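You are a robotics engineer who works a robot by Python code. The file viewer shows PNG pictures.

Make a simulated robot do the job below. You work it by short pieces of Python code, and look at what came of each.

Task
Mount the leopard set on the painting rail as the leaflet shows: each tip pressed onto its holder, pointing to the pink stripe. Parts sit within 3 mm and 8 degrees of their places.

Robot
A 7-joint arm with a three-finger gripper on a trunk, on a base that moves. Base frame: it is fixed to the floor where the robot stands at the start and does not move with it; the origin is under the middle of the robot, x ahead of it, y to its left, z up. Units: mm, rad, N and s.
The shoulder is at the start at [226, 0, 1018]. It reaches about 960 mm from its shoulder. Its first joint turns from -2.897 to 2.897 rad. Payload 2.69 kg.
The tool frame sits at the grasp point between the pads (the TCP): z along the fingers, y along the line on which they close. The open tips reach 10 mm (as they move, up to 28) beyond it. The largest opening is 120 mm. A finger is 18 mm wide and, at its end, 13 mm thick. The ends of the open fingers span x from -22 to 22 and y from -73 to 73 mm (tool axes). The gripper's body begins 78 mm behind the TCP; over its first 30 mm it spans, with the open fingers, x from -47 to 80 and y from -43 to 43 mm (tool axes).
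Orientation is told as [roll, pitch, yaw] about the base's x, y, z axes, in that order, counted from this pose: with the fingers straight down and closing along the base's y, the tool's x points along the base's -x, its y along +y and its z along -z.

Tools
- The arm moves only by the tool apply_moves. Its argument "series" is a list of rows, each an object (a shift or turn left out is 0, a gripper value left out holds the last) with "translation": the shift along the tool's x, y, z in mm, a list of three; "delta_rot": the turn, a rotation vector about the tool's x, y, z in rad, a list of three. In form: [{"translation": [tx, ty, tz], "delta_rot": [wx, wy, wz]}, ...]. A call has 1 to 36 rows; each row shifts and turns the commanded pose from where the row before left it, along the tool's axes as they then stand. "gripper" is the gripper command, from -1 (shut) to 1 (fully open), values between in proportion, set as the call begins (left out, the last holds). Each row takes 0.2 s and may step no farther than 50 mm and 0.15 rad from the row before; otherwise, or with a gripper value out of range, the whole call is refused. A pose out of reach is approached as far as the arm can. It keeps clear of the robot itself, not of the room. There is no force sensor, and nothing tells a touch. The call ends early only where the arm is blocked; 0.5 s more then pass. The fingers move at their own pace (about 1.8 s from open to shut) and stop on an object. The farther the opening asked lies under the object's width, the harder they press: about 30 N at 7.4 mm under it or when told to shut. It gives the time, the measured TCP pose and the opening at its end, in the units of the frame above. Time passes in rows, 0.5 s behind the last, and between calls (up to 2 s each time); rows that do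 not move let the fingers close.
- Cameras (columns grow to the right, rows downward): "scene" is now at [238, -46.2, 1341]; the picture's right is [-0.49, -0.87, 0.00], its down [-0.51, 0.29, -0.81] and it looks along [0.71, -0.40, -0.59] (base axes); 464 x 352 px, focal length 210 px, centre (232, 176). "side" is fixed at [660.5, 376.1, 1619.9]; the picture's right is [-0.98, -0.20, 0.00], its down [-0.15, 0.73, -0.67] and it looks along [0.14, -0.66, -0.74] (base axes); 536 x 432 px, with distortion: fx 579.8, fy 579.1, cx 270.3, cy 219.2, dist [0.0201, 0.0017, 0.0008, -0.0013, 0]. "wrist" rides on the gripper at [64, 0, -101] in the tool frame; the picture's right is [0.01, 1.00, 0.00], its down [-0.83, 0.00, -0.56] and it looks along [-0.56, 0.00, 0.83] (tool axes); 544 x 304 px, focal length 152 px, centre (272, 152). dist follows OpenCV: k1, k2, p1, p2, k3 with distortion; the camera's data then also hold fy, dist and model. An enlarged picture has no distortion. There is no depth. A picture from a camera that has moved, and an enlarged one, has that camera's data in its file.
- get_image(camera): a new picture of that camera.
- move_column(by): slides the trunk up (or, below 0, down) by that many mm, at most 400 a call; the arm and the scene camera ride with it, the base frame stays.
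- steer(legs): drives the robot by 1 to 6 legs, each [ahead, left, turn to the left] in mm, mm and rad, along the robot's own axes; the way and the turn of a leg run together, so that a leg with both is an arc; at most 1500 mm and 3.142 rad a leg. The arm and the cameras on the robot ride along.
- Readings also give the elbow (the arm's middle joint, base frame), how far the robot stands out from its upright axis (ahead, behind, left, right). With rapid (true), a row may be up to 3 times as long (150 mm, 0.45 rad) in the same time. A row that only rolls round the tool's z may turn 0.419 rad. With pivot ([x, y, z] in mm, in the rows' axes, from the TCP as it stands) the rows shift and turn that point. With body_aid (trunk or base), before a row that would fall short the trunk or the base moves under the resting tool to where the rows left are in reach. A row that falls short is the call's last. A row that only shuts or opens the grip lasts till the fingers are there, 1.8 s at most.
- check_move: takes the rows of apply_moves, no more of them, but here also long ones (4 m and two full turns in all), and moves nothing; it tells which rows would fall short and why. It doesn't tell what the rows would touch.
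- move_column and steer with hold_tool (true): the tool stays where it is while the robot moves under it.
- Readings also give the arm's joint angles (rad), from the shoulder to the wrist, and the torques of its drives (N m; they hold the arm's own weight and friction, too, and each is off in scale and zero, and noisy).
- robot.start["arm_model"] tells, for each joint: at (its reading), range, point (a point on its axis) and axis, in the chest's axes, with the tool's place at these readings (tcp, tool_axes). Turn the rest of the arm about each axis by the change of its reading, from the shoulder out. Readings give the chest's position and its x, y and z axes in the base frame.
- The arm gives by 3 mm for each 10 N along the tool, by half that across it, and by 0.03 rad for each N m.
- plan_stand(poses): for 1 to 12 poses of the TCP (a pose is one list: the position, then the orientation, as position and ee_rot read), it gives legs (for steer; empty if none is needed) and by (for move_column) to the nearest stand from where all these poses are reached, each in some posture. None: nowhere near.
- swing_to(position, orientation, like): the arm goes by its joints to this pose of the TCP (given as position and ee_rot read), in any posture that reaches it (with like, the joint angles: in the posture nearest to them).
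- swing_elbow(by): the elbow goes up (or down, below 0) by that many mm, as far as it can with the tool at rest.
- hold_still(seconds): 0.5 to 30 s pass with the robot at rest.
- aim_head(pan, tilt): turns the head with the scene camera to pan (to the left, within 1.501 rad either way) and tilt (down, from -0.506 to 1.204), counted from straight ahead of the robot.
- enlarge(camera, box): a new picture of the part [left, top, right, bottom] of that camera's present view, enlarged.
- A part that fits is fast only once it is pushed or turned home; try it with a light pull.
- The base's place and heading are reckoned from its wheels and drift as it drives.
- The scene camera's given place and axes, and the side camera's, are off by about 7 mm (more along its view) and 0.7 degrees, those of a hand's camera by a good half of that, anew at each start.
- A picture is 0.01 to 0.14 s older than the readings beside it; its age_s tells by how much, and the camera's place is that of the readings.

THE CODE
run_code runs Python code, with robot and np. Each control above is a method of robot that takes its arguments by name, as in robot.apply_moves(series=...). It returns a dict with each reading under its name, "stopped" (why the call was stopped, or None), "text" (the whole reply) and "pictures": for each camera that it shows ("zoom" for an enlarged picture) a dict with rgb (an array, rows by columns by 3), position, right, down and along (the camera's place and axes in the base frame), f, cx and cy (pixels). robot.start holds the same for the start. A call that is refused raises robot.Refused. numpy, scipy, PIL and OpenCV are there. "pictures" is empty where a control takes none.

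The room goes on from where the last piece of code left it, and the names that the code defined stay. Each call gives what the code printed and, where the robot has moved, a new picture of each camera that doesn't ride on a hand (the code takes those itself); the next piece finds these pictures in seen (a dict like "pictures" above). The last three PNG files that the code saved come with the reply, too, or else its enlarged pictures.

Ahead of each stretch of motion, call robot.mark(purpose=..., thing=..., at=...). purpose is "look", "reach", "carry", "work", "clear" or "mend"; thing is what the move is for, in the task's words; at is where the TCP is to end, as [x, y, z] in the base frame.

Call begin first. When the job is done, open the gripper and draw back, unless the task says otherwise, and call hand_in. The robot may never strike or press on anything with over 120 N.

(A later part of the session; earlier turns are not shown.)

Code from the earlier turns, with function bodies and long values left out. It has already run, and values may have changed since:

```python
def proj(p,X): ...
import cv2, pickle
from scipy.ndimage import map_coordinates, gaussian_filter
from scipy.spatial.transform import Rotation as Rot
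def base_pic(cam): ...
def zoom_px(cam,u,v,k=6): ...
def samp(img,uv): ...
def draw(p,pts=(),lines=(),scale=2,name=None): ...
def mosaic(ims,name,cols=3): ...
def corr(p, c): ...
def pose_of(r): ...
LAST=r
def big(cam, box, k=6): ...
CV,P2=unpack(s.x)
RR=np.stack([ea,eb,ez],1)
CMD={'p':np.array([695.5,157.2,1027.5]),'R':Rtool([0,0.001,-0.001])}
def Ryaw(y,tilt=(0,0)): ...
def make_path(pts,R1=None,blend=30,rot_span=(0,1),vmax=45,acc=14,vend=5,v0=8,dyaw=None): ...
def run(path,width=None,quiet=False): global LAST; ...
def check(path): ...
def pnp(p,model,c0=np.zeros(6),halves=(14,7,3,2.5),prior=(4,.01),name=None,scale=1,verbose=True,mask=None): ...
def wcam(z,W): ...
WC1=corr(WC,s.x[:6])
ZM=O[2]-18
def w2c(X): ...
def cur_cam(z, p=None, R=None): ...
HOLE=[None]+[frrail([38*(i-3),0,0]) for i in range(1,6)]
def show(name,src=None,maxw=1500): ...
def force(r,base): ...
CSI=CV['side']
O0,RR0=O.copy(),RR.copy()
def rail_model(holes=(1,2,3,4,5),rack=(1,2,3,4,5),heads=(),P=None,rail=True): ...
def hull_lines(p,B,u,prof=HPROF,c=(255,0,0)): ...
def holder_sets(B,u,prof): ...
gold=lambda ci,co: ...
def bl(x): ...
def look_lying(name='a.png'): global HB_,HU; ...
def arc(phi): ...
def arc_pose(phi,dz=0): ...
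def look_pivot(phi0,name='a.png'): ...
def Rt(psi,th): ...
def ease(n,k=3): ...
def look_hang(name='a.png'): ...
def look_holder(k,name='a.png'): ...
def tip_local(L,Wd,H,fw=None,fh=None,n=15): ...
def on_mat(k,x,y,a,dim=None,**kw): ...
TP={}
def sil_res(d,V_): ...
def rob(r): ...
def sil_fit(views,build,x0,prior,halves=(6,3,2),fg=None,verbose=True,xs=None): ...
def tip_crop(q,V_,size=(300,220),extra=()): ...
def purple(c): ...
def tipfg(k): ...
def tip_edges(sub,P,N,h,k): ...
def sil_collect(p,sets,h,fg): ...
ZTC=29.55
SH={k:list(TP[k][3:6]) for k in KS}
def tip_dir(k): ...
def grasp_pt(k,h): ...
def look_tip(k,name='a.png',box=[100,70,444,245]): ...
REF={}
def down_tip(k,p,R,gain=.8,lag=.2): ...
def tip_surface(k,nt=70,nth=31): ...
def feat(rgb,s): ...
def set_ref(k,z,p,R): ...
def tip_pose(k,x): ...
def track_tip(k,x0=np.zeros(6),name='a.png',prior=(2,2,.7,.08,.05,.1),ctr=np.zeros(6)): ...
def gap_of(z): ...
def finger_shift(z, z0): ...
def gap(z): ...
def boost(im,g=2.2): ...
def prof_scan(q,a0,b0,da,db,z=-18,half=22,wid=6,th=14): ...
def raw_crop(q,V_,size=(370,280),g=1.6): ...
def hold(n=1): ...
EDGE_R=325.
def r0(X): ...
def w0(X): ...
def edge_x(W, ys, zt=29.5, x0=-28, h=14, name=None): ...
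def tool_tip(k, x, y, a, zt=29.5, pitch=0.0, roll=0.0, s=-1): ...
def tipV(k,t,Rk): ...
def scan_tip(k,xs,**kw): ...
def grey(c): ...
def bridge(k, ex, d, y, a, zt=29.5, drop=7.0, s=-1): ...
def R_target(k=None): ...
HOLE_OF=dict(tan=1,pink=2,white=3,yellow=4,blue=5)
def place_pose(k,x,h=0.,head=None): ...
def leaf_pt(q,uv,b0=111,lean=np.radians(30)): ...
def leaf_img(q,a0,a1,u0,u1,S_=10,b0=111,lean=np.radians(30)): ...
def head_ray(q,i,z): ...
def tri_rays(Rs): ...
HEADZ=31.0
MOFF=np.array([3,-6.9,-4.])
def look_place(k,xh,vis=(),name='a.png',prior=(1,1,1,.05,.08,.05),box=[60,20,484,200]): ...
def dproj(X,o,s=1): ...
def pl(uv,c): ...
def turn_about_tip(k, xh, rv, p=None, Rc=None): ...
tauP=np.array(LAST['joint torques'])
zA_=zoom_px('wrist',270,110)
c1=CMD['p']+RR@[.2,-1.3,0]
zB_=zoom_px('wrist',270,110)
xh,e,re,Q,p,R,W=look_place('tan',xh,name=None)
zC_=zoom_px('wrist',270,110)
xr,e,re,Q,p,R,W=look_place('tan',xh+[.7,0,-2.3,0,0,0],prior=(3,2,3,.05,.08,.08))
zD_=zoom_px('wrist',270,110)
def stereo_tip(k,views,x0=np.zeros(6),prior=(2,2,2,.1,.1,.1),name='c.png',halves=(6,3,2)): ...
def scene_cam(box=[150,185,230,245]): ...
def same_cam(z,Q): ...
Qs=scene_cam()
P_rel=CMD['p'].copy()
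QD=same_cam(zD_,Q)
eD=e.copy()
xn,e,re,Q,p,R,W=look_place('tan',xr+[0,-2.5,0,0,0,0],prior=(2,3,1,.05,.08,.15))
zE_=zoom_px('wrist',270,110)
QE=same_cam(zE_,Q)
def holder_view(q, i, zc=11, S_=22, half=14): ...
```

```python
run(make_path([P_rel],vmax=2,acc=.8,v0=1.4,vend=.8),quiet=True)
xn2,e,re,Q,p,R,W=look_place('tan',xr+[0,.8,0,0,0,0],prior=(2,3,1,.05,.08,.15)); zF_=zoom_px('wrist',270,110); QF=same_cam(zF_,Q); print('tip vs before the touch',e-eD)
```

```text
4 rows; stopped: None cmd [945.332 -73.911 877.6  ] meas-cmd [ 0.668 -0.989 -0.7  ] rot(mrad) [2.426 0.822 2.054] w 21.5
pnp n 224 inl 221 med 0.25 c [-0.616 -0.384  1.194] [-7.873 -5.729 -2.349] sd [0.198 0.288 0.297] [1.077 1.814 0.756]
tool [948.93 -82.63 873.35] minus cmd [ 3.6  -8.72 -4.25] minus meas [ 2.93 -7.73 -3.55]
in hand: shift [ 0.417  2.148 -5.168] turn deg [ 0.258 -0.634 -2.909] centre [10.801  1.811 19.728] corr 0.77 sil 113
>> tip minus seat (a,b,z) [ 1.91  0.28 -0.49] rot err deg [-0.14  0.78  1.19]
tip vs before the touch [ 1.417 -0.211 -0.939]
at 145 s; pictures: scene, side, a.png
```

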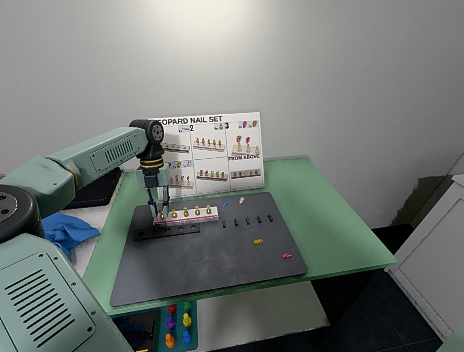

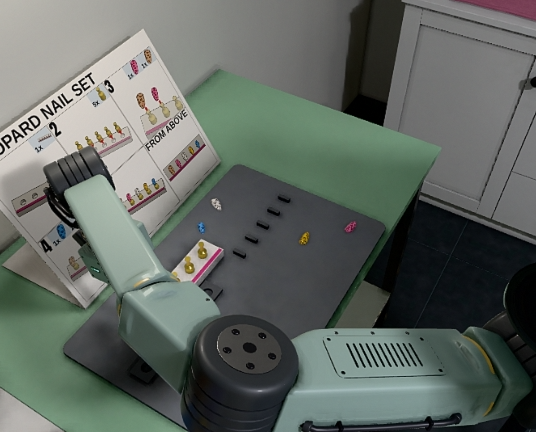

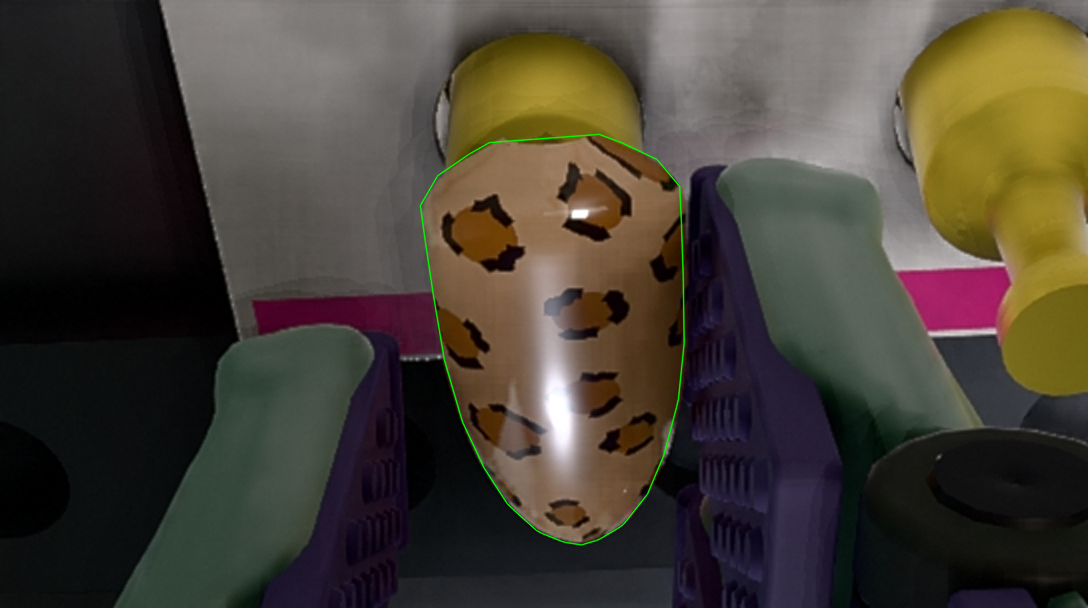

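```python
robot.mark(purpose='mend',thing='tan tip',at=[float(v) for v in CMD['p']])
run(hold(1),width=11.5,quiet=True)
xh,e,re,Q,p,R,W=look_place('tan',xr+[.7,0,.4,0,0,0],prior=(2,2,.5,.05,.05,.1),name=None); e_seat=e.copy(); re_seat=re.copy(); zG_=zoom_px('wrist',270,122); QG=same_cam(zG_,Q)
pn,Rn=turn_about_tip('tan',xh,RR@[0,np.radians(4),0]+[0,0,-re[2]])
pn=pn+RR@[.2-e[0],0,0]
run(make_path([pn+[0,0,22]],Rn,vmax=9,acc=3,v0=2,vend=3,rot_span=(.25,1)),quiet=True)
run(make_path([pn+[0,0,2.6]],vmax=8,acc=2.5,v0=3,vend=1),quiet=True); tauP=np.array(LAST['joint torques'])
xh,e,re,Q,p,R,W=look_place('tan',xh,prior=(1,1,.3,.03,.03,.05)); print('relative to resting',e-e_seat,np.degrees(re-re_seat))
```

```text
1 rows; stopped: None cmd [945.332 -73.911 877.6  ] meas-cmd [ 0.568 -0.989 -0.6  ] rot(mrad) [2.426 0.822 2.054] w 16.4
pnp n 228 inl 225 med 0.23 c [-0.665 -0.376  1.225] [-8.073 -6.641 -2.675] sd [0.201 0.289 0.302] [1.073 1.847 0.757]
tool [948.87 -82.62 873.4 ] minus cmd [ 3.54 -8.71 -4.2 ] minus meas [ 2.97 -7.72 -3.6 ]
in hand: shift [ 0.155  0.137 -4.904] turn deg [-0.624 -0.833 -4.446] centre [10.539 -0.2   19.991] corr 0.76 sil 80
>> tip minus seat (a,b,z) [-0.11  0.02 -0.65] rot err deg [-0.32  0.34  2.89]
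5 rows; stopped: None cmd [944.782 -75.408 899.571] meas-cmd [ 1.518 -1.592 -0.171] rot(mrad) [ 1.939  0.009 -1.489] w 16.0
6 rows; stopped: None cmd [944.782 -75.408 880.171] meas-cmd [ 0.218 -2.192 -0.471] rot(mrad) [2.761 1.834 0.509] w 16.0
pnp n 213 inl 211 med 0.22 c [-0.125 -0.634  1.561] [-7.409 -8.778 -6.026] sd [0.22 0.33 0.29] [1.169 1.869 0.828]
tool [948.85 -85.27 876.25] minus cmd [ 4.07 -9.86 -3.92] minus meas [ 3.85 -7.67 -3.45]
in hand: shift [ 0.109  0.209 -4.8  ] turn deg [-0.711 -0.911 -4.372] centre [10.493 -0.128 20.095] corr 0.76 sil 65
>> tip minus seat (a,b,z) [1.16 0.85 2.14] rot err deg [-0.23  4.34 -0.29]
relative to resting [1.269 0.83  2.786] [ 0.09   4.006 -3.171]
at 149 s; pictures: scene, side, a.png
```

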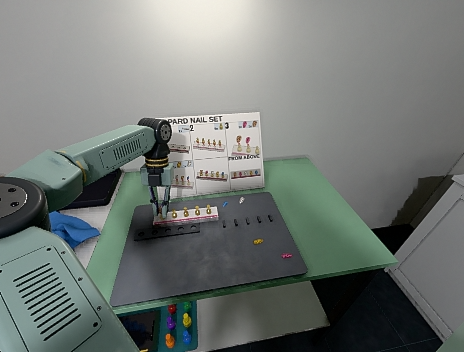

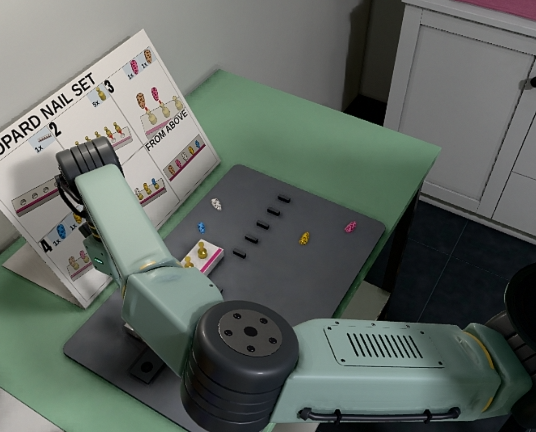

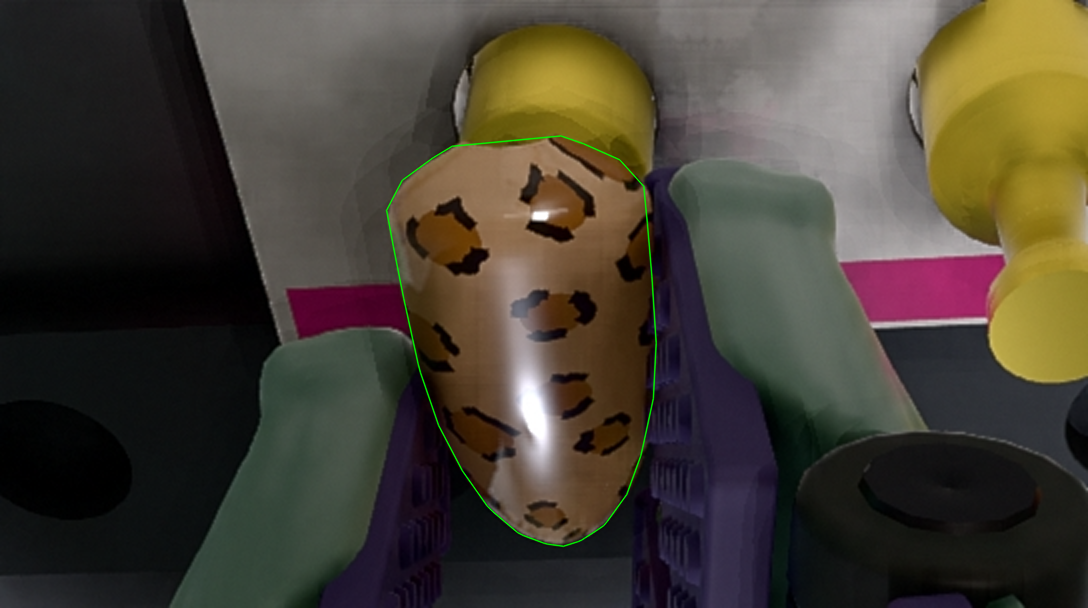

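```python
c1=CMD['p']+RR@[-.6,-1.1,0]
robot.mark(purpose='work',thing='tan tip',at=[float(v) for v in c1+[0,0,-7.8]])
run(make_path([c1+[0,0,-1.2],c1+[0,0,-7.8]],blend=.8,vmax=1.5,acc=.5,v0=1,vend=.8),quiet=True)
print('F',force(LAST,tauP)); xh,eP,reP,Q,p,R,W=look_place('tan',xh,name=None,prior=(1,1,.3,.03,.05,.05)); zP_=same_cam(zoom_px('wrist',270,122),Q); QsP=scene_cam()
run(hold(2),width=21.5,quiet=True)
xr,eR,reR,Q,p,R,W=look_place('tan',xh+[.9,0,-4.2,0,0,0],prior=(3,2,2,.1,.08,.08)); zR_=same_cam(zoom_px('wrist',270,122),Q); QsR=scene_cam()
print('change on release',eR-eP,np.degrees(reR-reP))
def top_view(q,i,z=33,S_=14,hw=13,hl=22):
    A_,B_=np.meshgrid(np.arange(-hw,hw,1/S_),np.arange(hl,-hl,-1/S_)); uv=proj(q,HOLE[i]+A_[...,None]*RR[:,0]+B_[...,None]*RR[:,1]+[0,0,z])
    im=np.ascontiguousarray(boost(cv2.remap(q['rgb'],(uv[...,0]-.5).astype(np.float32),(uv[...,1]-.5).astype(np.float32),cv2.INTER_CUBIC),1.4))
    cv2.line(im,(hw*S_,0),(hw*S_,2*hl*S_),(0,255,0),1); cv2.line(im,(0,hl*S_),(2*hw*S_,hl*S_),(0,255,0),1); return im
mosaic([top_view(q,1) for q in (QD,QG,zP_,zR_)],'c.png',4)
```

```text
7 rows; stopped: None cmd [943.944 -74.477 872.371] meas-cmd [ 1.256 -2.323  4.129] rot(mrad) [-1.057 -1.927 -2.959] w 16.0
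F [ 0.497 -0.491 -9.93 ]
pnp n 206 inl 205 med 0.24 c [-1.095 -0.133  1.366] [-5.576 -7.709 -2.71 ] sd [0.222 0.324 0.303] [1.149 1.954 0.815]
tool [947.85 -84.08 873.02] minus cmd [ 3.91 -9.6   0.65] minus meas [ 2.65 -7.28 -3.48]
in hand: shift [ 0.069  0.199 -4.722] turn deg [-0.682 -0.97  -4.403] centre [10.453 -0.138 20.173] corr 0.75 sil 63
>> tip minus seat (a,b,z) [ 0.38 -0.47 -1.14] rot err deg [-0.1   4.33 -0.26]
pnp n 414 inl 414 med 0.08 c [0.958 3.171 0.681] [-3.765  2.112 -6.201] sd [0.868 1.297 0.912] [1.403 1.65  1.229]
2 rows; stopped: None cmd [943.944 -74.477 872.371] meas-cmd [ 2.056 -2.723  0.429] rot(mrad) [-1.057 -1.927 -2.959] w 21.7
pnp n 188 inl 184 med 0.24 c [-1.82   0.256  0.68 ] [-6.319 -7.001 -2.176] sd [0.227 0.375 0.339] [1.331 2.111 0.959]
tool [947.85 -84.19 868.66] minus cmd [ 3.9  -9.71 -3.71] minus meas [ 1.85 -6.99 -4.14]
in hand: shift [ -0.863  -0.904 -10.441] turn deg [-4.421 -0.066 -3.264] centre [ 9.521 -1.241 14.454] corr 0.74 sil 106
>> tip minus seat (a,b,z) [-0.19  0.18  0.32] rot err deg [ 0.51  0.32 -0.4 ]
pnp n 406 inl 405 med 0.08 c [0.823 2.731 0.74 ] [-3.336  2.033 -5.785] sd [0.892 1.338 0.921] [1.444 1.678 1.273]
change on release [-0.571  0.654  1.455] [ 0.614 -4.01  -0.132]
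at 151 s; pictures: scene, side, a.png, c.png
```

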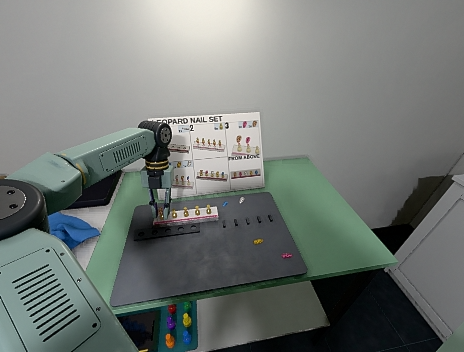

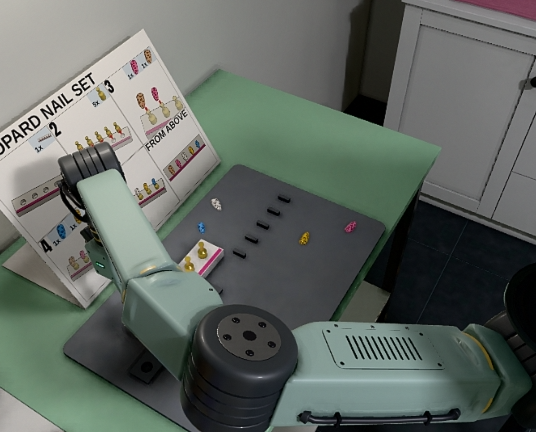

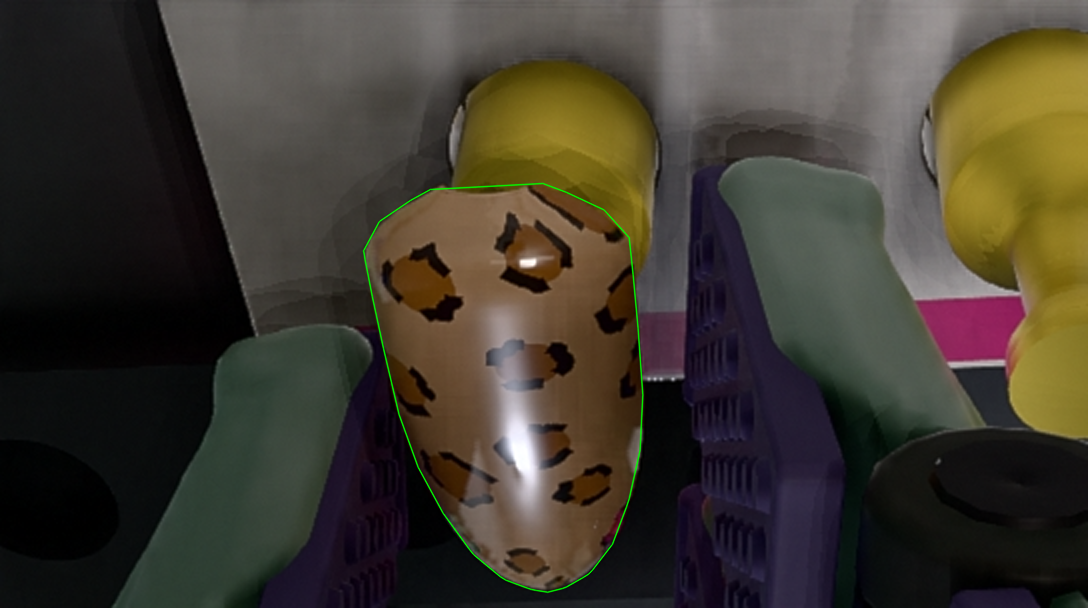

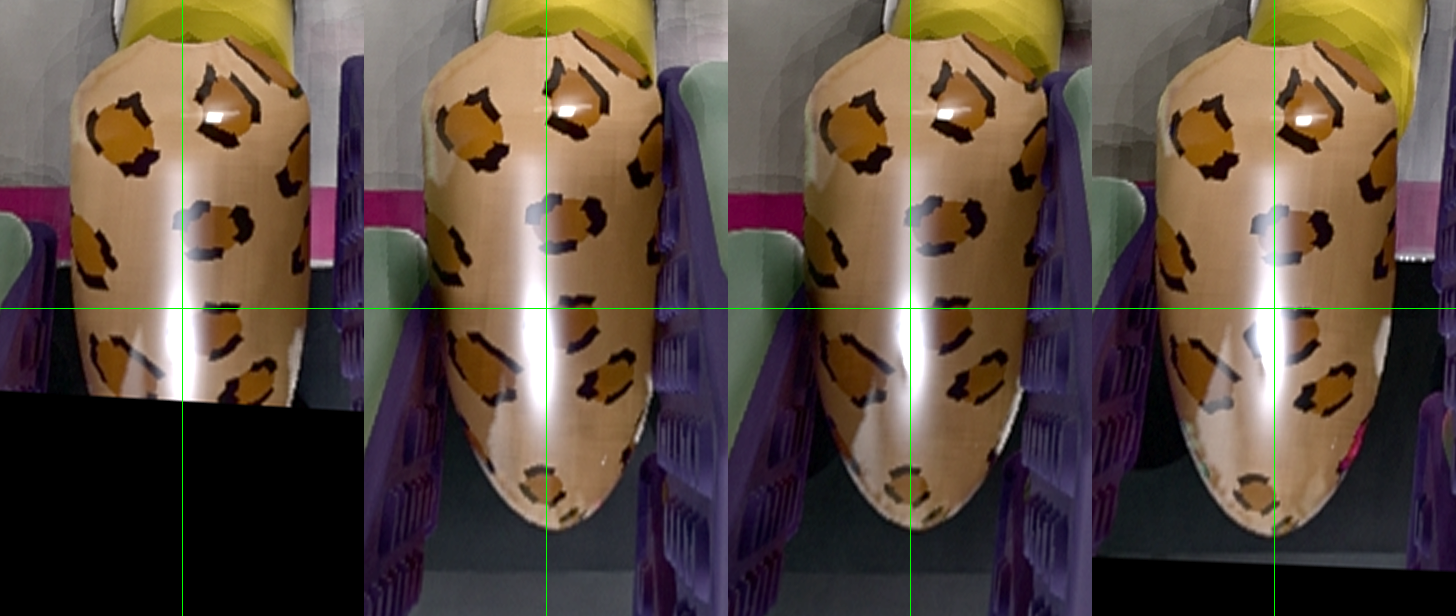

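```python
def body_fit(q,i,verbose=True,arcs=None):
    # left and right outline of the holder's body between 2 and 9 mm above the rail: sideways place
    d=HOLE[i]-q['position']; d[2]=0; d/=np.linalg.norm(d); s_=np.cross(d,[0,0,1.]); out=[]
    img=gaussian_filter(q['rgb'].astype(float),(.6,.6,0))
    for zz in np.arange(2.5,9.6,1.):
        u=np.arange(-11,11.01,.02); C=samp(img,proj(q,HOLE[i]+[0,0,zz]+u[:,None]*s_)); g=(C[:,0]+C[:,1]-2*C[:,2])/(C.sum(1)+10)
        th=.5*np.median(g[np.abs(u)<6]); j=np.nonzero(g>th)[0]; out.append((u[j[0]],u[j[-1]]))
    out=np.array(out); print(i,'across dir (a,b)',(RR.T@s_)[:2].round(2),'centre',out.mean(1).round(2),'dia',np.median(np.diff(out)).round(2))
for nm,q in (('scene first release',Qs),('scene pressed',QsP),('scene released',QsR)):
    print(nm); body_fit(q,1)
for i in (2,3,4,5): body_fit(QsR,i)
for nm,q in (('D',QD),('E',QE),('G',QG),('P',zP_),('R',zR_)):
    print(nm); body_fit(q,1)
def crop_at(q,X,h=60,sc=5):
    u=proj(q,X); M=np.array([[sc,0,h*sc-sc*(u[0]-.5)],[0,sc,h*sc*1.3-sc*(u[1]-.5)]]); return boost(cv2.warpAffine(q['rgb'],M,(2*h*sc,int(2.2*h*sc)),flags=cv2.INTER_CUBIC),1.4)
mosaic([crop_at(q,HOLE[1]+[0,0,14],h=45,sc=5) for q in (Qs,QsP,QsR)],'a.png',3)
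```

```text
scene first release
1 across dir (a,b) [0.97 0.25] centre [-2.98 -3.   -2.97 -2.88 -2.79 -2.7  -2.68 -2.69] dia 10.24
scene pressed
1 across dir (a,b) [0.97 0.25] centre [-0. -0. -0. -0. -0. -0. -0. -0.] dia 22.0
scene released
1 across dir (a,b) [0.97 0.25] centre [-3.66 -3.93 -4.78 -4.43 -3.69 -3.43 -3.26 -3.14] dia 10.53
2 across dir (a,b) [0.98 0.18] centre [-0.1  -0.05  0.02  0.03  0.05  0.1   0.13  0.14] dia 15.19
3 across dir (a,b) [0.99 0.11] centre [-0.34 -0.35 -0.39 -0.39 -0.39 -0.39 -0.37 -0.37] dia 14.92
4 across dir (a,b) [1.   0.04] centre [-0.44 -0.42 -0.45 -0.44 -0.44 -0.43 -0.45 -0.39] dia 14.85
5 across dir (a,b) [ 1.   -0.04] centre [-0.64 -0.64 -0.69 -0.7  -0.7  -0.7  -0.69 -0.68] dia 14.92
D
1 across dir (a,b) [-1.    0.07] centre [-0.34 -0.39 -0.3  -0.32 -0.02  0.22  0.36  0.32] dia 16.6
E
1 across dir (a,b) [-0.99  0.12] centre [-0.34 -0.34 -0.37 -0.82 -0.87 -0.84 -0.74 -0.64] dia 17.43
G
1 across dir (a,b) [-1.    0.07] centre [-0.39 -0.09  0.17  0.57  0.85  1.11  1.19  1.04] dia 18.3
P
1 across dir (a,b) [-0.98  0.21] centre [-0.63 -0.15  0.44  1.02  1.29  1.31  1.41  1.4 ] dia 16.93
R
1 across dir (a,b) [-0.98  0.21] centre [-0.11 -0.11 -0.12 -0.16  0.61  0.88  1.28  1.33] dia 16.55
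at 151 s; pictures: a.png
```

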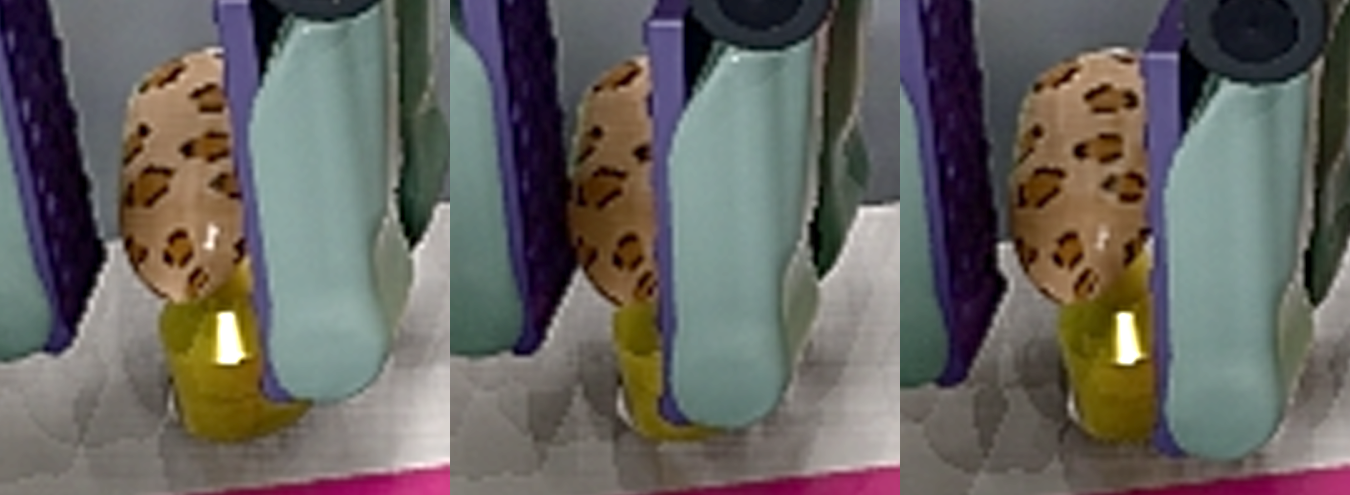

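```python
OFF=np.array([4,-8,-3.4])
def cage_pose(k,h,xc=-6.5):
    # tool +x = -nose; the tip's centre at tool x=xc
    yaw=TP[k][2]%(2*np.pi); return np.r_[TP[k][:2]+xc*tip_dir(k)[:2],ZM+ZTC+h],yaw
pw,yw=cage_pose('pink',9,-7.5); tg=w2c(pw); print(np.degrees(yw),r0(pw))
up=CMD['p']+CMD['R']@[0,-.6,-20]; up2=up+[0,0,22]
via=w2c(w0([60,-110,80])); via2=tg+[0,0,22]
path=make_path([up,up2,via,via2,tg],Ryaw(yw),blend=[6,12,60,30],vmax=48,acc=9,v0=5,vend=6,rot_span=(.13,.9))
print(check(path)); print(np.array([np.r_[r0(a+OFF),np.degrees(np.arccos(-b[2,2]))] for a,b in path]).round(0))
robot.mark(purpose='clear',thing='tan tip',at=[float(v) for v in up2])
robot.mark(purpose='reach',thing='pink tip',at=[float(v) for v in tg-[0,0,10]])
run(path,width=24.5)
```

```text
245.51506641863986 [ 277.089 -188.333   20.55 ]
every row is in reach
[[ -76.   -4.   53.   16.]
 [ -75.   -1.   66.   16.]
 [ -72.   -3.   87.   16.]
 [ -47.  -23.   87.   16.]
 [ -20.  -45.   85.   15.]
 [   5.  -65.   84.   13.]
 [  27.  -82.   82.   12.]
 [  48.  -97.   80.   11.]
 [  69. -109.   77.   10.]
 [  91. -120.   74.    8.]
 [ 114. -129.   71.    7.]
 [ 137. -138.   67.    5.]
 [ 162. -147.   62.    4.]
 [ 190. -157.   58.    2.]
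 [ 220. -168.   52.    1.]
 [ 249. -178.   47.    0.]
 [ 269. -186.   39.    0.]
 [ 277. -188.   26.    0.]
 [ 277. -188.   21.    0.]]
19 rows; stopped: None cmd [ 653.783 -346.431  844.989] meas-cmd [ 0.117 -2.869  0.511] rot(mrad) [-0.979  2.653 -8.863] w 24.7
  q [-0.059, 2.152, 1.749, 2.087, 1.11, 1.157, -3.012] tau [0.01, 15.63, -7.22, -3.52, 0.07, 0.18, 0.01] chest [321.4, -0.2, 1017.7]
at 156 s; pictures: scene, side
```

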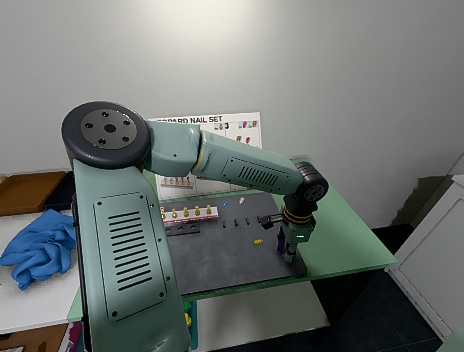

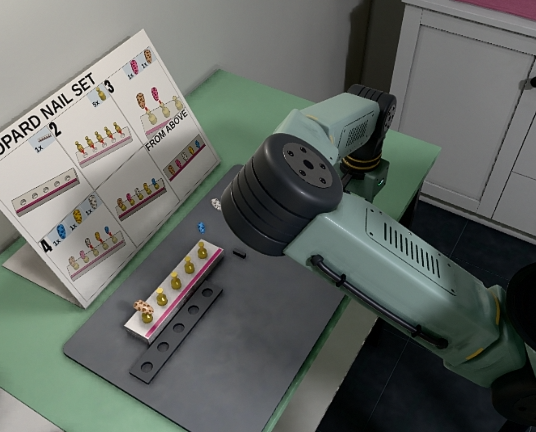

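```python
print(LAST["joints allow a turn about the tool's z of"])
def side_cam(X):
    u=proj(corr(base_pic('side'),CSI),X); z=corr(zoom_px('side',*u),CSI)
    return pnp(z,rail_model(holes=(),rack=(1,2,3,4,5),heads=()),prior=(2,.003),halves=(6,4,3,2.5))[0]
Qd=side_cam(HOLE[2]+[0,0,10]); Qs=scene_cam()
xs_=stereo_tip('tan',[Qd,Qs],name='c.png')
for i in (1,2): body_fit(Qs,i); body_fit(Qd,i)
ZU=132
def look_mat(k,x0,zt,name='a.png',v=None,prior=(4,4,.1,.6)):
    z=wcam(zoom_px('wrist',270,ZU if v is None else v),WC1)
    x=sil_fit([z],lambda x:[tipV(k,*tool_tip(k,x[0],x[1],x[2],x[3]))],np.r_[x0,zt],prior,fg=k,halves=(22,10,5,3))
    uv=proj(z,tipV(k,*tool_tip(k,*x))); h=cv2.convexHull(uv.astype(np.float32),returnPoints=False)[:,0]
    if name: draw(z,lines=[(uv[np.r_[h,h[0]]],(0,255,0))],name=name)
    return x,z
xm,z=look_mat('pink',[-7.5,0,0],ZTC+9,prior=(4,4,.1,3))
```

```text
[6.109, 0.0]
pnp n 270 inl 270 med 0.14 c [-1.196 -0.928 -3.953] [-1.708 -3.375 -2.803] sd [1.054 1.2   1.01 ] [1.402 1.091 0.782]
pnp n 348 inl 331 med 0.08 c [0.053 0.324 1.335] [-0.347  1.663 -3.775] sd [0.925 1.859 1.079] [2.073 1.639 1.798]
sil n [91, 25] med [0.15, 0.11] x [-0.223  0.115  0.305 -0.007  0.    -0.009] sd [0.074 0.107 0.167 0.007 0.009 0.004]
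>> tan off seat [-0.22  0.11  0.31] deg [-0.38  0.03 -0.53]
1 across dir (a,b) [0.97 0.26] centre [3.05 3.49 3.74 3.78 3.79 3.81 3.86 2.95] dia 8.69
1 across dir (a,b) [ 0.79 -0.61] centre [-0.1  -0.06 -0.03 -0.02  0.02  0.04  0.06  0.06] dia 14.84
2 across dir (a,b) [0.98 0.19] centre [0.07 0.07 0.1  0.1  0.11 0.1  0.11 0.09] dia 14.94
2 across dir (a,b) [ 0.76 -0.65] centre [-0.13 -0.09 -0.07 -0.08 -0.08 -0.1  -0.1  -0.09] dia 14.79
sil n [155] med [0.4] x [-5.299  2.235 -0.02  33.961] sd [0.13  0.02  0.003 0.306]
at 156 s; pictures: c.png, a.png
```

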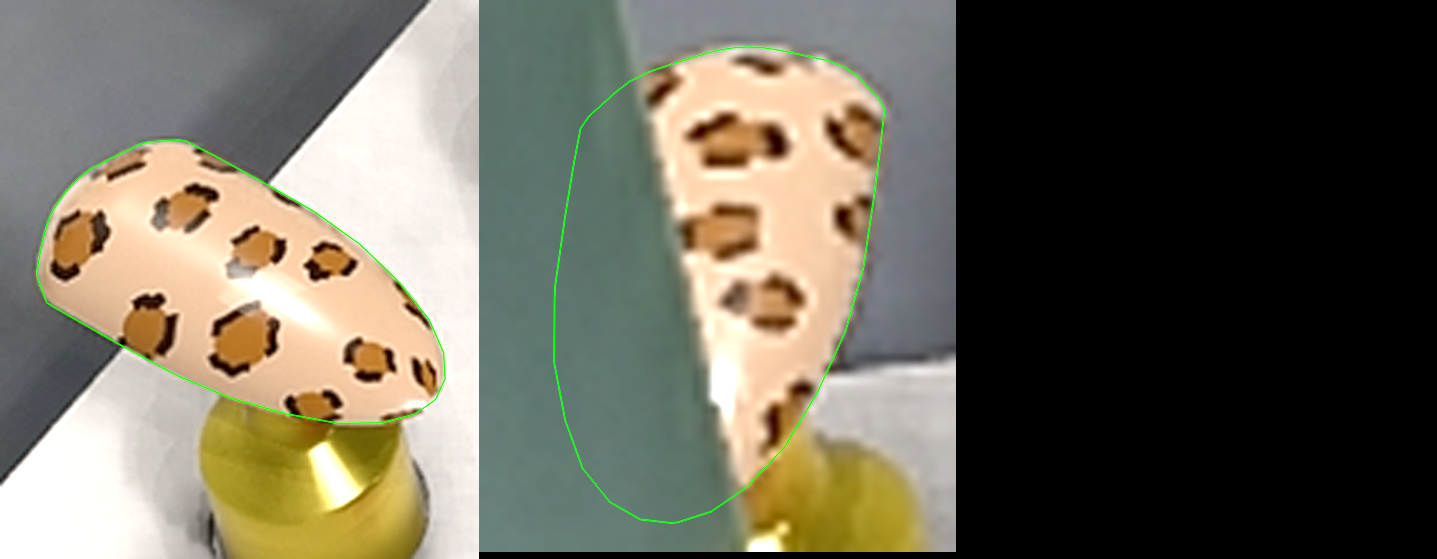

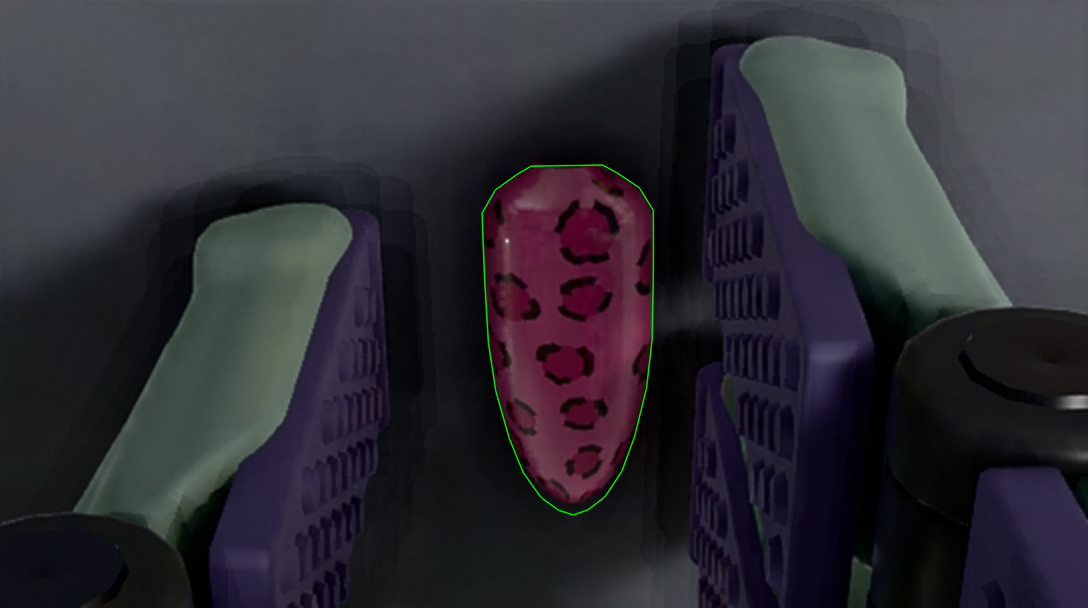

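```python
W=big('wrist',[0,0,544,245]); pm,Rm=pose_of(LAST); q=cur_cam(W,pm+MOFF,Rm)
zt_=ZM-O0[2]
box_=[w0([EDGE_R,b,zt_]) for b in(-232,-150,-50,78)]; fr=[w0([a,-247,zt_]) for a in(310,270,230)]
ribs=[np.array([w0([a+d,b,zt_+8]) for d,b in((0,-59),(6,-59),(6,-35),(0,-35),(0,-59))]) for a in 117.5+40*np.arange(2,5)]
draw(q,lines=[(proj(q,np.array(box_)),(255,0,0)),(proj(q,np.array(fr)),(255,0,0))]+[(proj(q,r_),(0,255,0)) for r_ in ribs],scale=1,name='b.png'); show('b.png')
YR=np.radians(250.5)
pe=w2c(w0([EDGE_R+23,-189,zt_+ZTC-8]))
print(check(make_path([CMD['p']+[0,0,-10.5],pe+[0,0,7],pe],Ryaw(YR),blend=1,vmax=12)))
```

```text
would fall short: row 2, 4, 6, 8 (row 2: joint 2, 7 at its end (1 is at the shoulder); short by 9.0 mm and 0.017 rad; another posture of the arm reaches the last pose; with body_aid the robot looks for a place from which the rows are in reach)
at 156 s; pictures: scene, side, b.png
```

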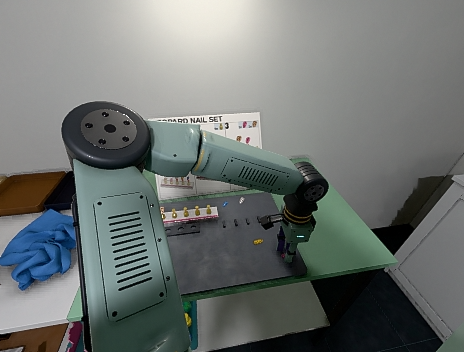

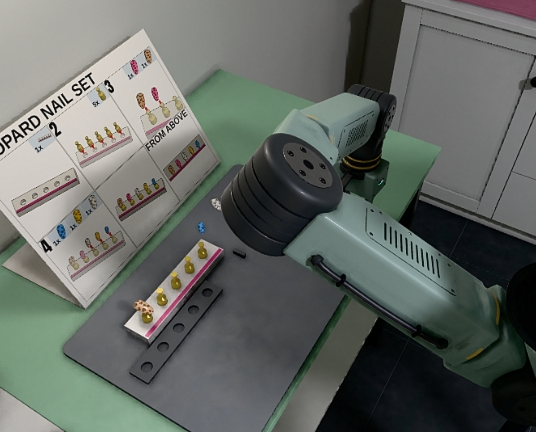

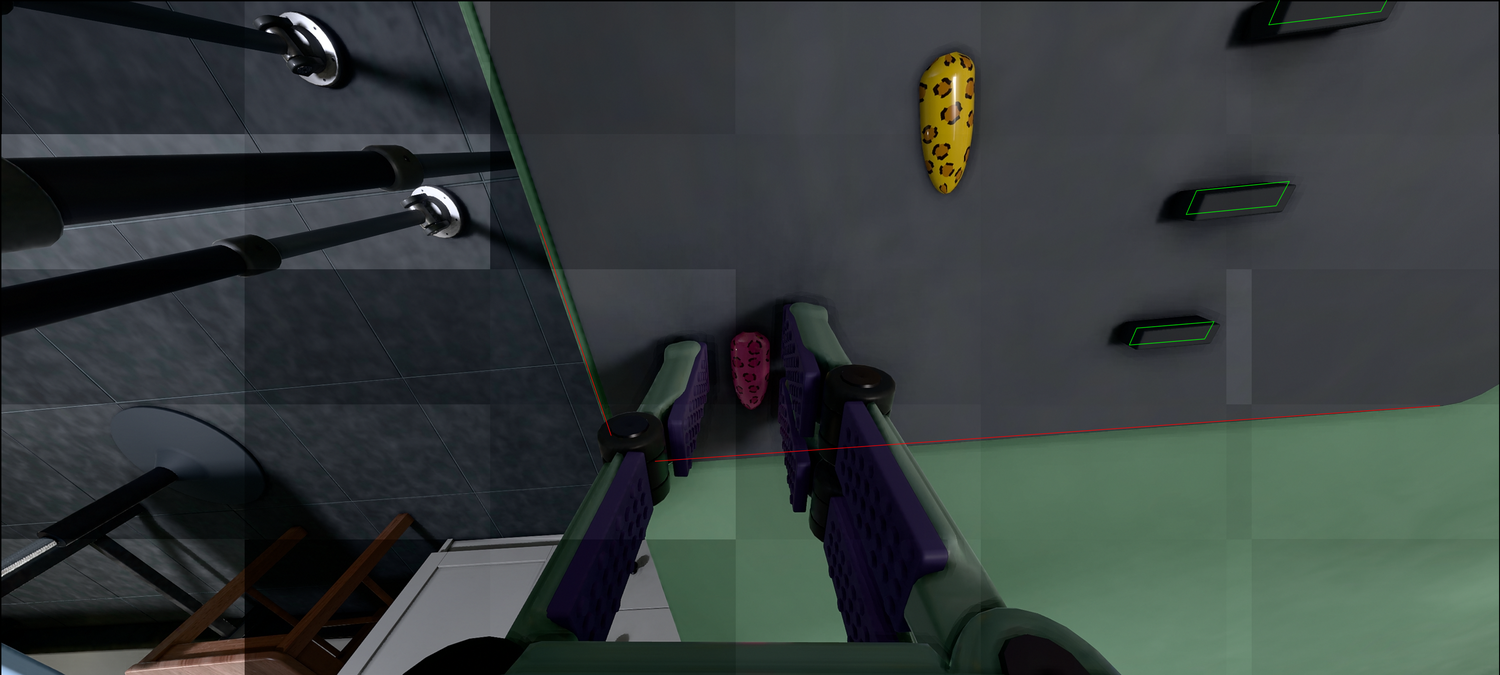

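```python
print(robot.start['arm_model'])
c0=dict(p=CMD['p'].copy(),R=CMD['R'].copy())
for y0,y1 in((238,232),(235,229),(232,226)):
    pa=CMD['p']+[0,0,-10.6]; path=make_path([pa],Ryaw(np.radians(y0)),vmax=4,acc=2,v0=2,vend=1,rot_span=(0,.6)); CMD['p'],CMD['R']=path[-1]
    pe=w2c(w0([EDGE_R+20,-200,zt_+ZTC-1.6])); path+=make_path([pe,pe-[0,0,8]],Ryaw(np.radians(y1)),vmax=10,blend=1,rot_span=(0,.5))
    CMD['p'],CMD['R']=c0['p'].copy(),c0['R'].copy(); print(y0,y1,check(path))
```

```text
{'at': [-1.60308, 1.73521, 0.90862, 2.16665, 1.02189, 1.99317, 2.40018], 'range': [[-2.86234, 2.86234], [-1.15192, 2.16421], [-2.56563, 2.56563], [0.03491, 2.56563], [-2.86234, 2.86234], [-2.00713, 2.00713], [-3.00197, 3.00197]], 'point': [[100.0, 0.0, 100.0], [100.0, 0.0, 0.0], [96.6, 106.5, 17.7], [116.5, 352.3, 80.3], [208.7, 308.7, 144.4], [373.5, 158.0, 244.8], [373.5, 158.0, 174.8]], 'axis': [[0.0, 0.0, -1.0], [0.9995, 0.0322, 0.0], [-0.0318, 0.986, 0.1637], [0.6103, 0.1489, -0.778], [0.6729, -0.6156, 0.4101], [0.675, 0.7379, 0.0001], [0.0002, 0.0, -1.0]], 'slides': [False, False, False, False, False, False, False], 'tcp': [373.5, 158.0, 9.4], 'tool_axes': [[-1.0, -0.0005, -0.0002], [-0.0005, 1.0, 0.0], [0.0002, 0.0, -1.0]]}
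238 232 every row is in reach
235 229 every row is in reach
232 226 every row is in reach
at 156 s; pictures: scene, side
```

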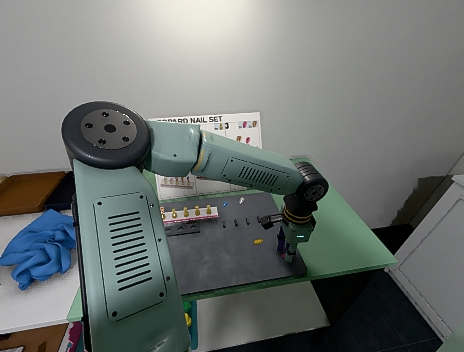

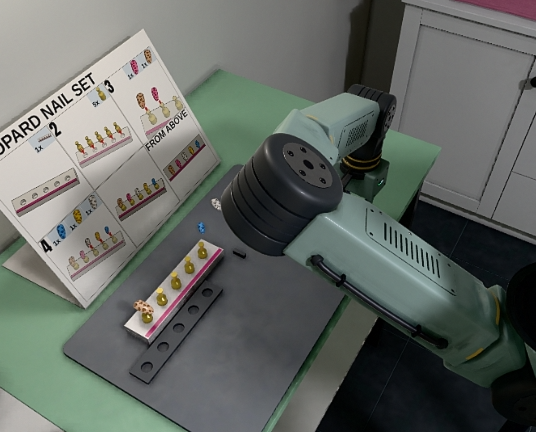

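```python
def tip_in_cmd(x,zt,s=-1):
    # tip centre and nose direction in commanded coordinates, from its fit in the tool frame
    t,Rk=tool_tip(None,x[0],x[1],x[2],zt,s=s); return CMD['p']+CMD['R']@t,CMD['R']@Rk[:,0]
zt=ZTC+9; xm2=np.array([xm[0]-(zt-xm[3])*.517,xm[1],xm[2]])
Cc,nd=tip_in_cmd(xm2,zt); R1=Ryaw(np.radians(237))
tg=np.r_[(Cc-R1@[-6.5,0,0])[:2],CMD['p'][2]-9-1.6]; print(tg-CMD['p'])
tau0=np.array(LAST['joint torques'])
run(make_path([np.r_[tg[:2],CMD['p'][2]-4],tg],R1,blend=3,vmax=3.5,acc=1.2,v0=2.2,vend=1,rot_span=(0,.6)))
print('F',force(LAST,tau0))
xm,z=look_mat('pink',[-6.5,0,-.13],ZTC,prior=(4,4,.2,.3))
```

```text
[  2.395  -2.457 -10.6  ]
5 rows; stopped: None cmd [ 656.178 -348.888  834.389] meas-cmd [ 0.222 -1.612  1.611] rot(mrad) [-1.43   3.31   1.752] w 24.7
  q [-0.073, 1.963, 1.655, 2.082, 1.258, 1.312, -2.95] tau [0.38, 16.8, -7.45, -1.02, -0.28, 0.04, -0.07] chest [321.5, -0.1, 1017.6]
F [-1.917  0.673  0.128]
sil n [121] med [0.7] x [-6.066  0.424 -0.154 29.009] sd [0.105 0.028 0.004 0.194]
at 157 s; pictures: scene, side, a.png
```

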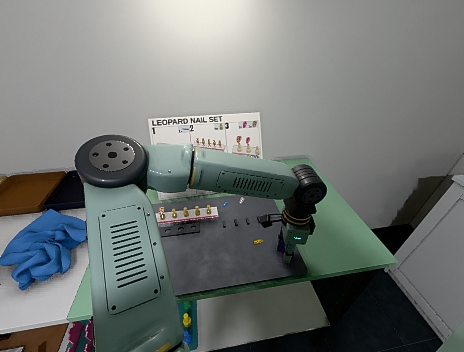

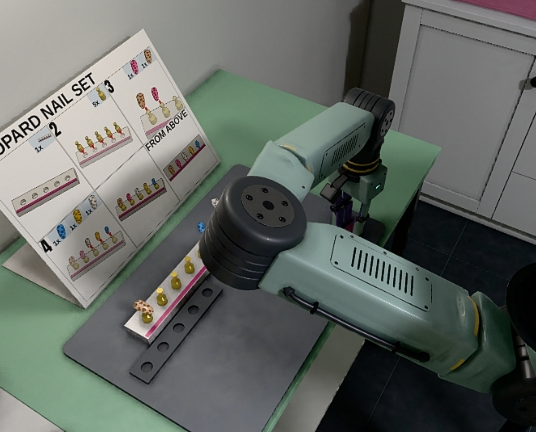

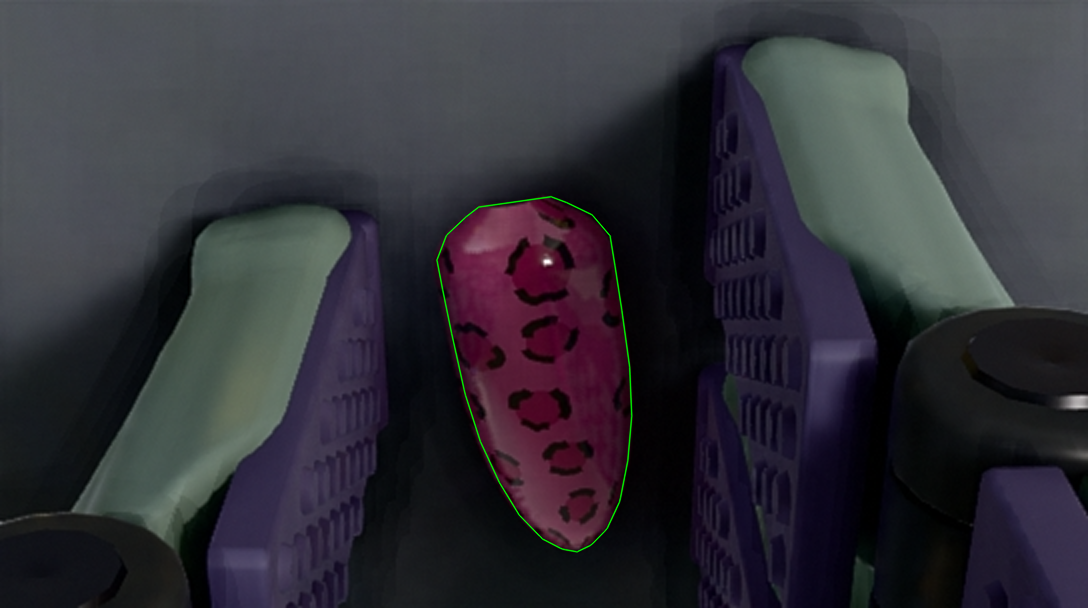

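```python
k='pink'; L=SH[k][0]
t,Rk=tool_tip(k,xm[0]-.25,xm[1],xm[2],29.5); REF[k]=dict(z=z,t=t,R=Rk)
W=big('wrist',[100,0,544,245]); ex,es=edge_x(W,np.arange(45,130,3.),x0=(-48,.24),h=18,name='b.png')
# a point of the edge and its outward normal, in commanded coordinates
Ec=CMD['p']+CMD['R']@[ex,0,0]; nout=CMD['R']@np.array([-1,es,0]); nout/=np.linalg.norm(nout); print('edge normal az',np.degrees(np.arctan2(nout[1],nout[0]))%360)
run(hold(1),width=9.0,quiet=True); gap(zoom_px('wrist',270,132))
def pose_delta(k,x,y,a,zt,pitch=0.,roll=0.,s=-1):
    t,Rk=tool_tip(k,x,y,a,zt,pitch,roll,s); return np.r_[t-REF[k]['t'],Rot.from_matrix(Rk@REF[k]['R'].T).as_rotvec()]
xa,za=scan_tip(k,[pose_delta(k,t[0],0,a,29.5) for a in(0,-.05)],prior=(3,1,.4,.03,.03,.1))
```

```text
edge x at y=0 -47.79 slant deg 13.99 n 23 res 0.06
edge normal az 250.72395537763603
1 rows; stopped: None cmd [ 656.178 -348.888  834.389] meas-cmd [-0.178 -1.612  2.111] rot(mrad) [-2.517  1.632  1.755] w 8.9
gap 8.98 dv 2 1 match 0.73 0.74
in hand: shift [ 0.907 -0.38   0.233] turn deg [ 1.294 -0.626  8.948] centre [-5.41   0.044 29.733] corr 0.81 sil 27
at 158 s; pictures: scene, side, b.png, a.png
```

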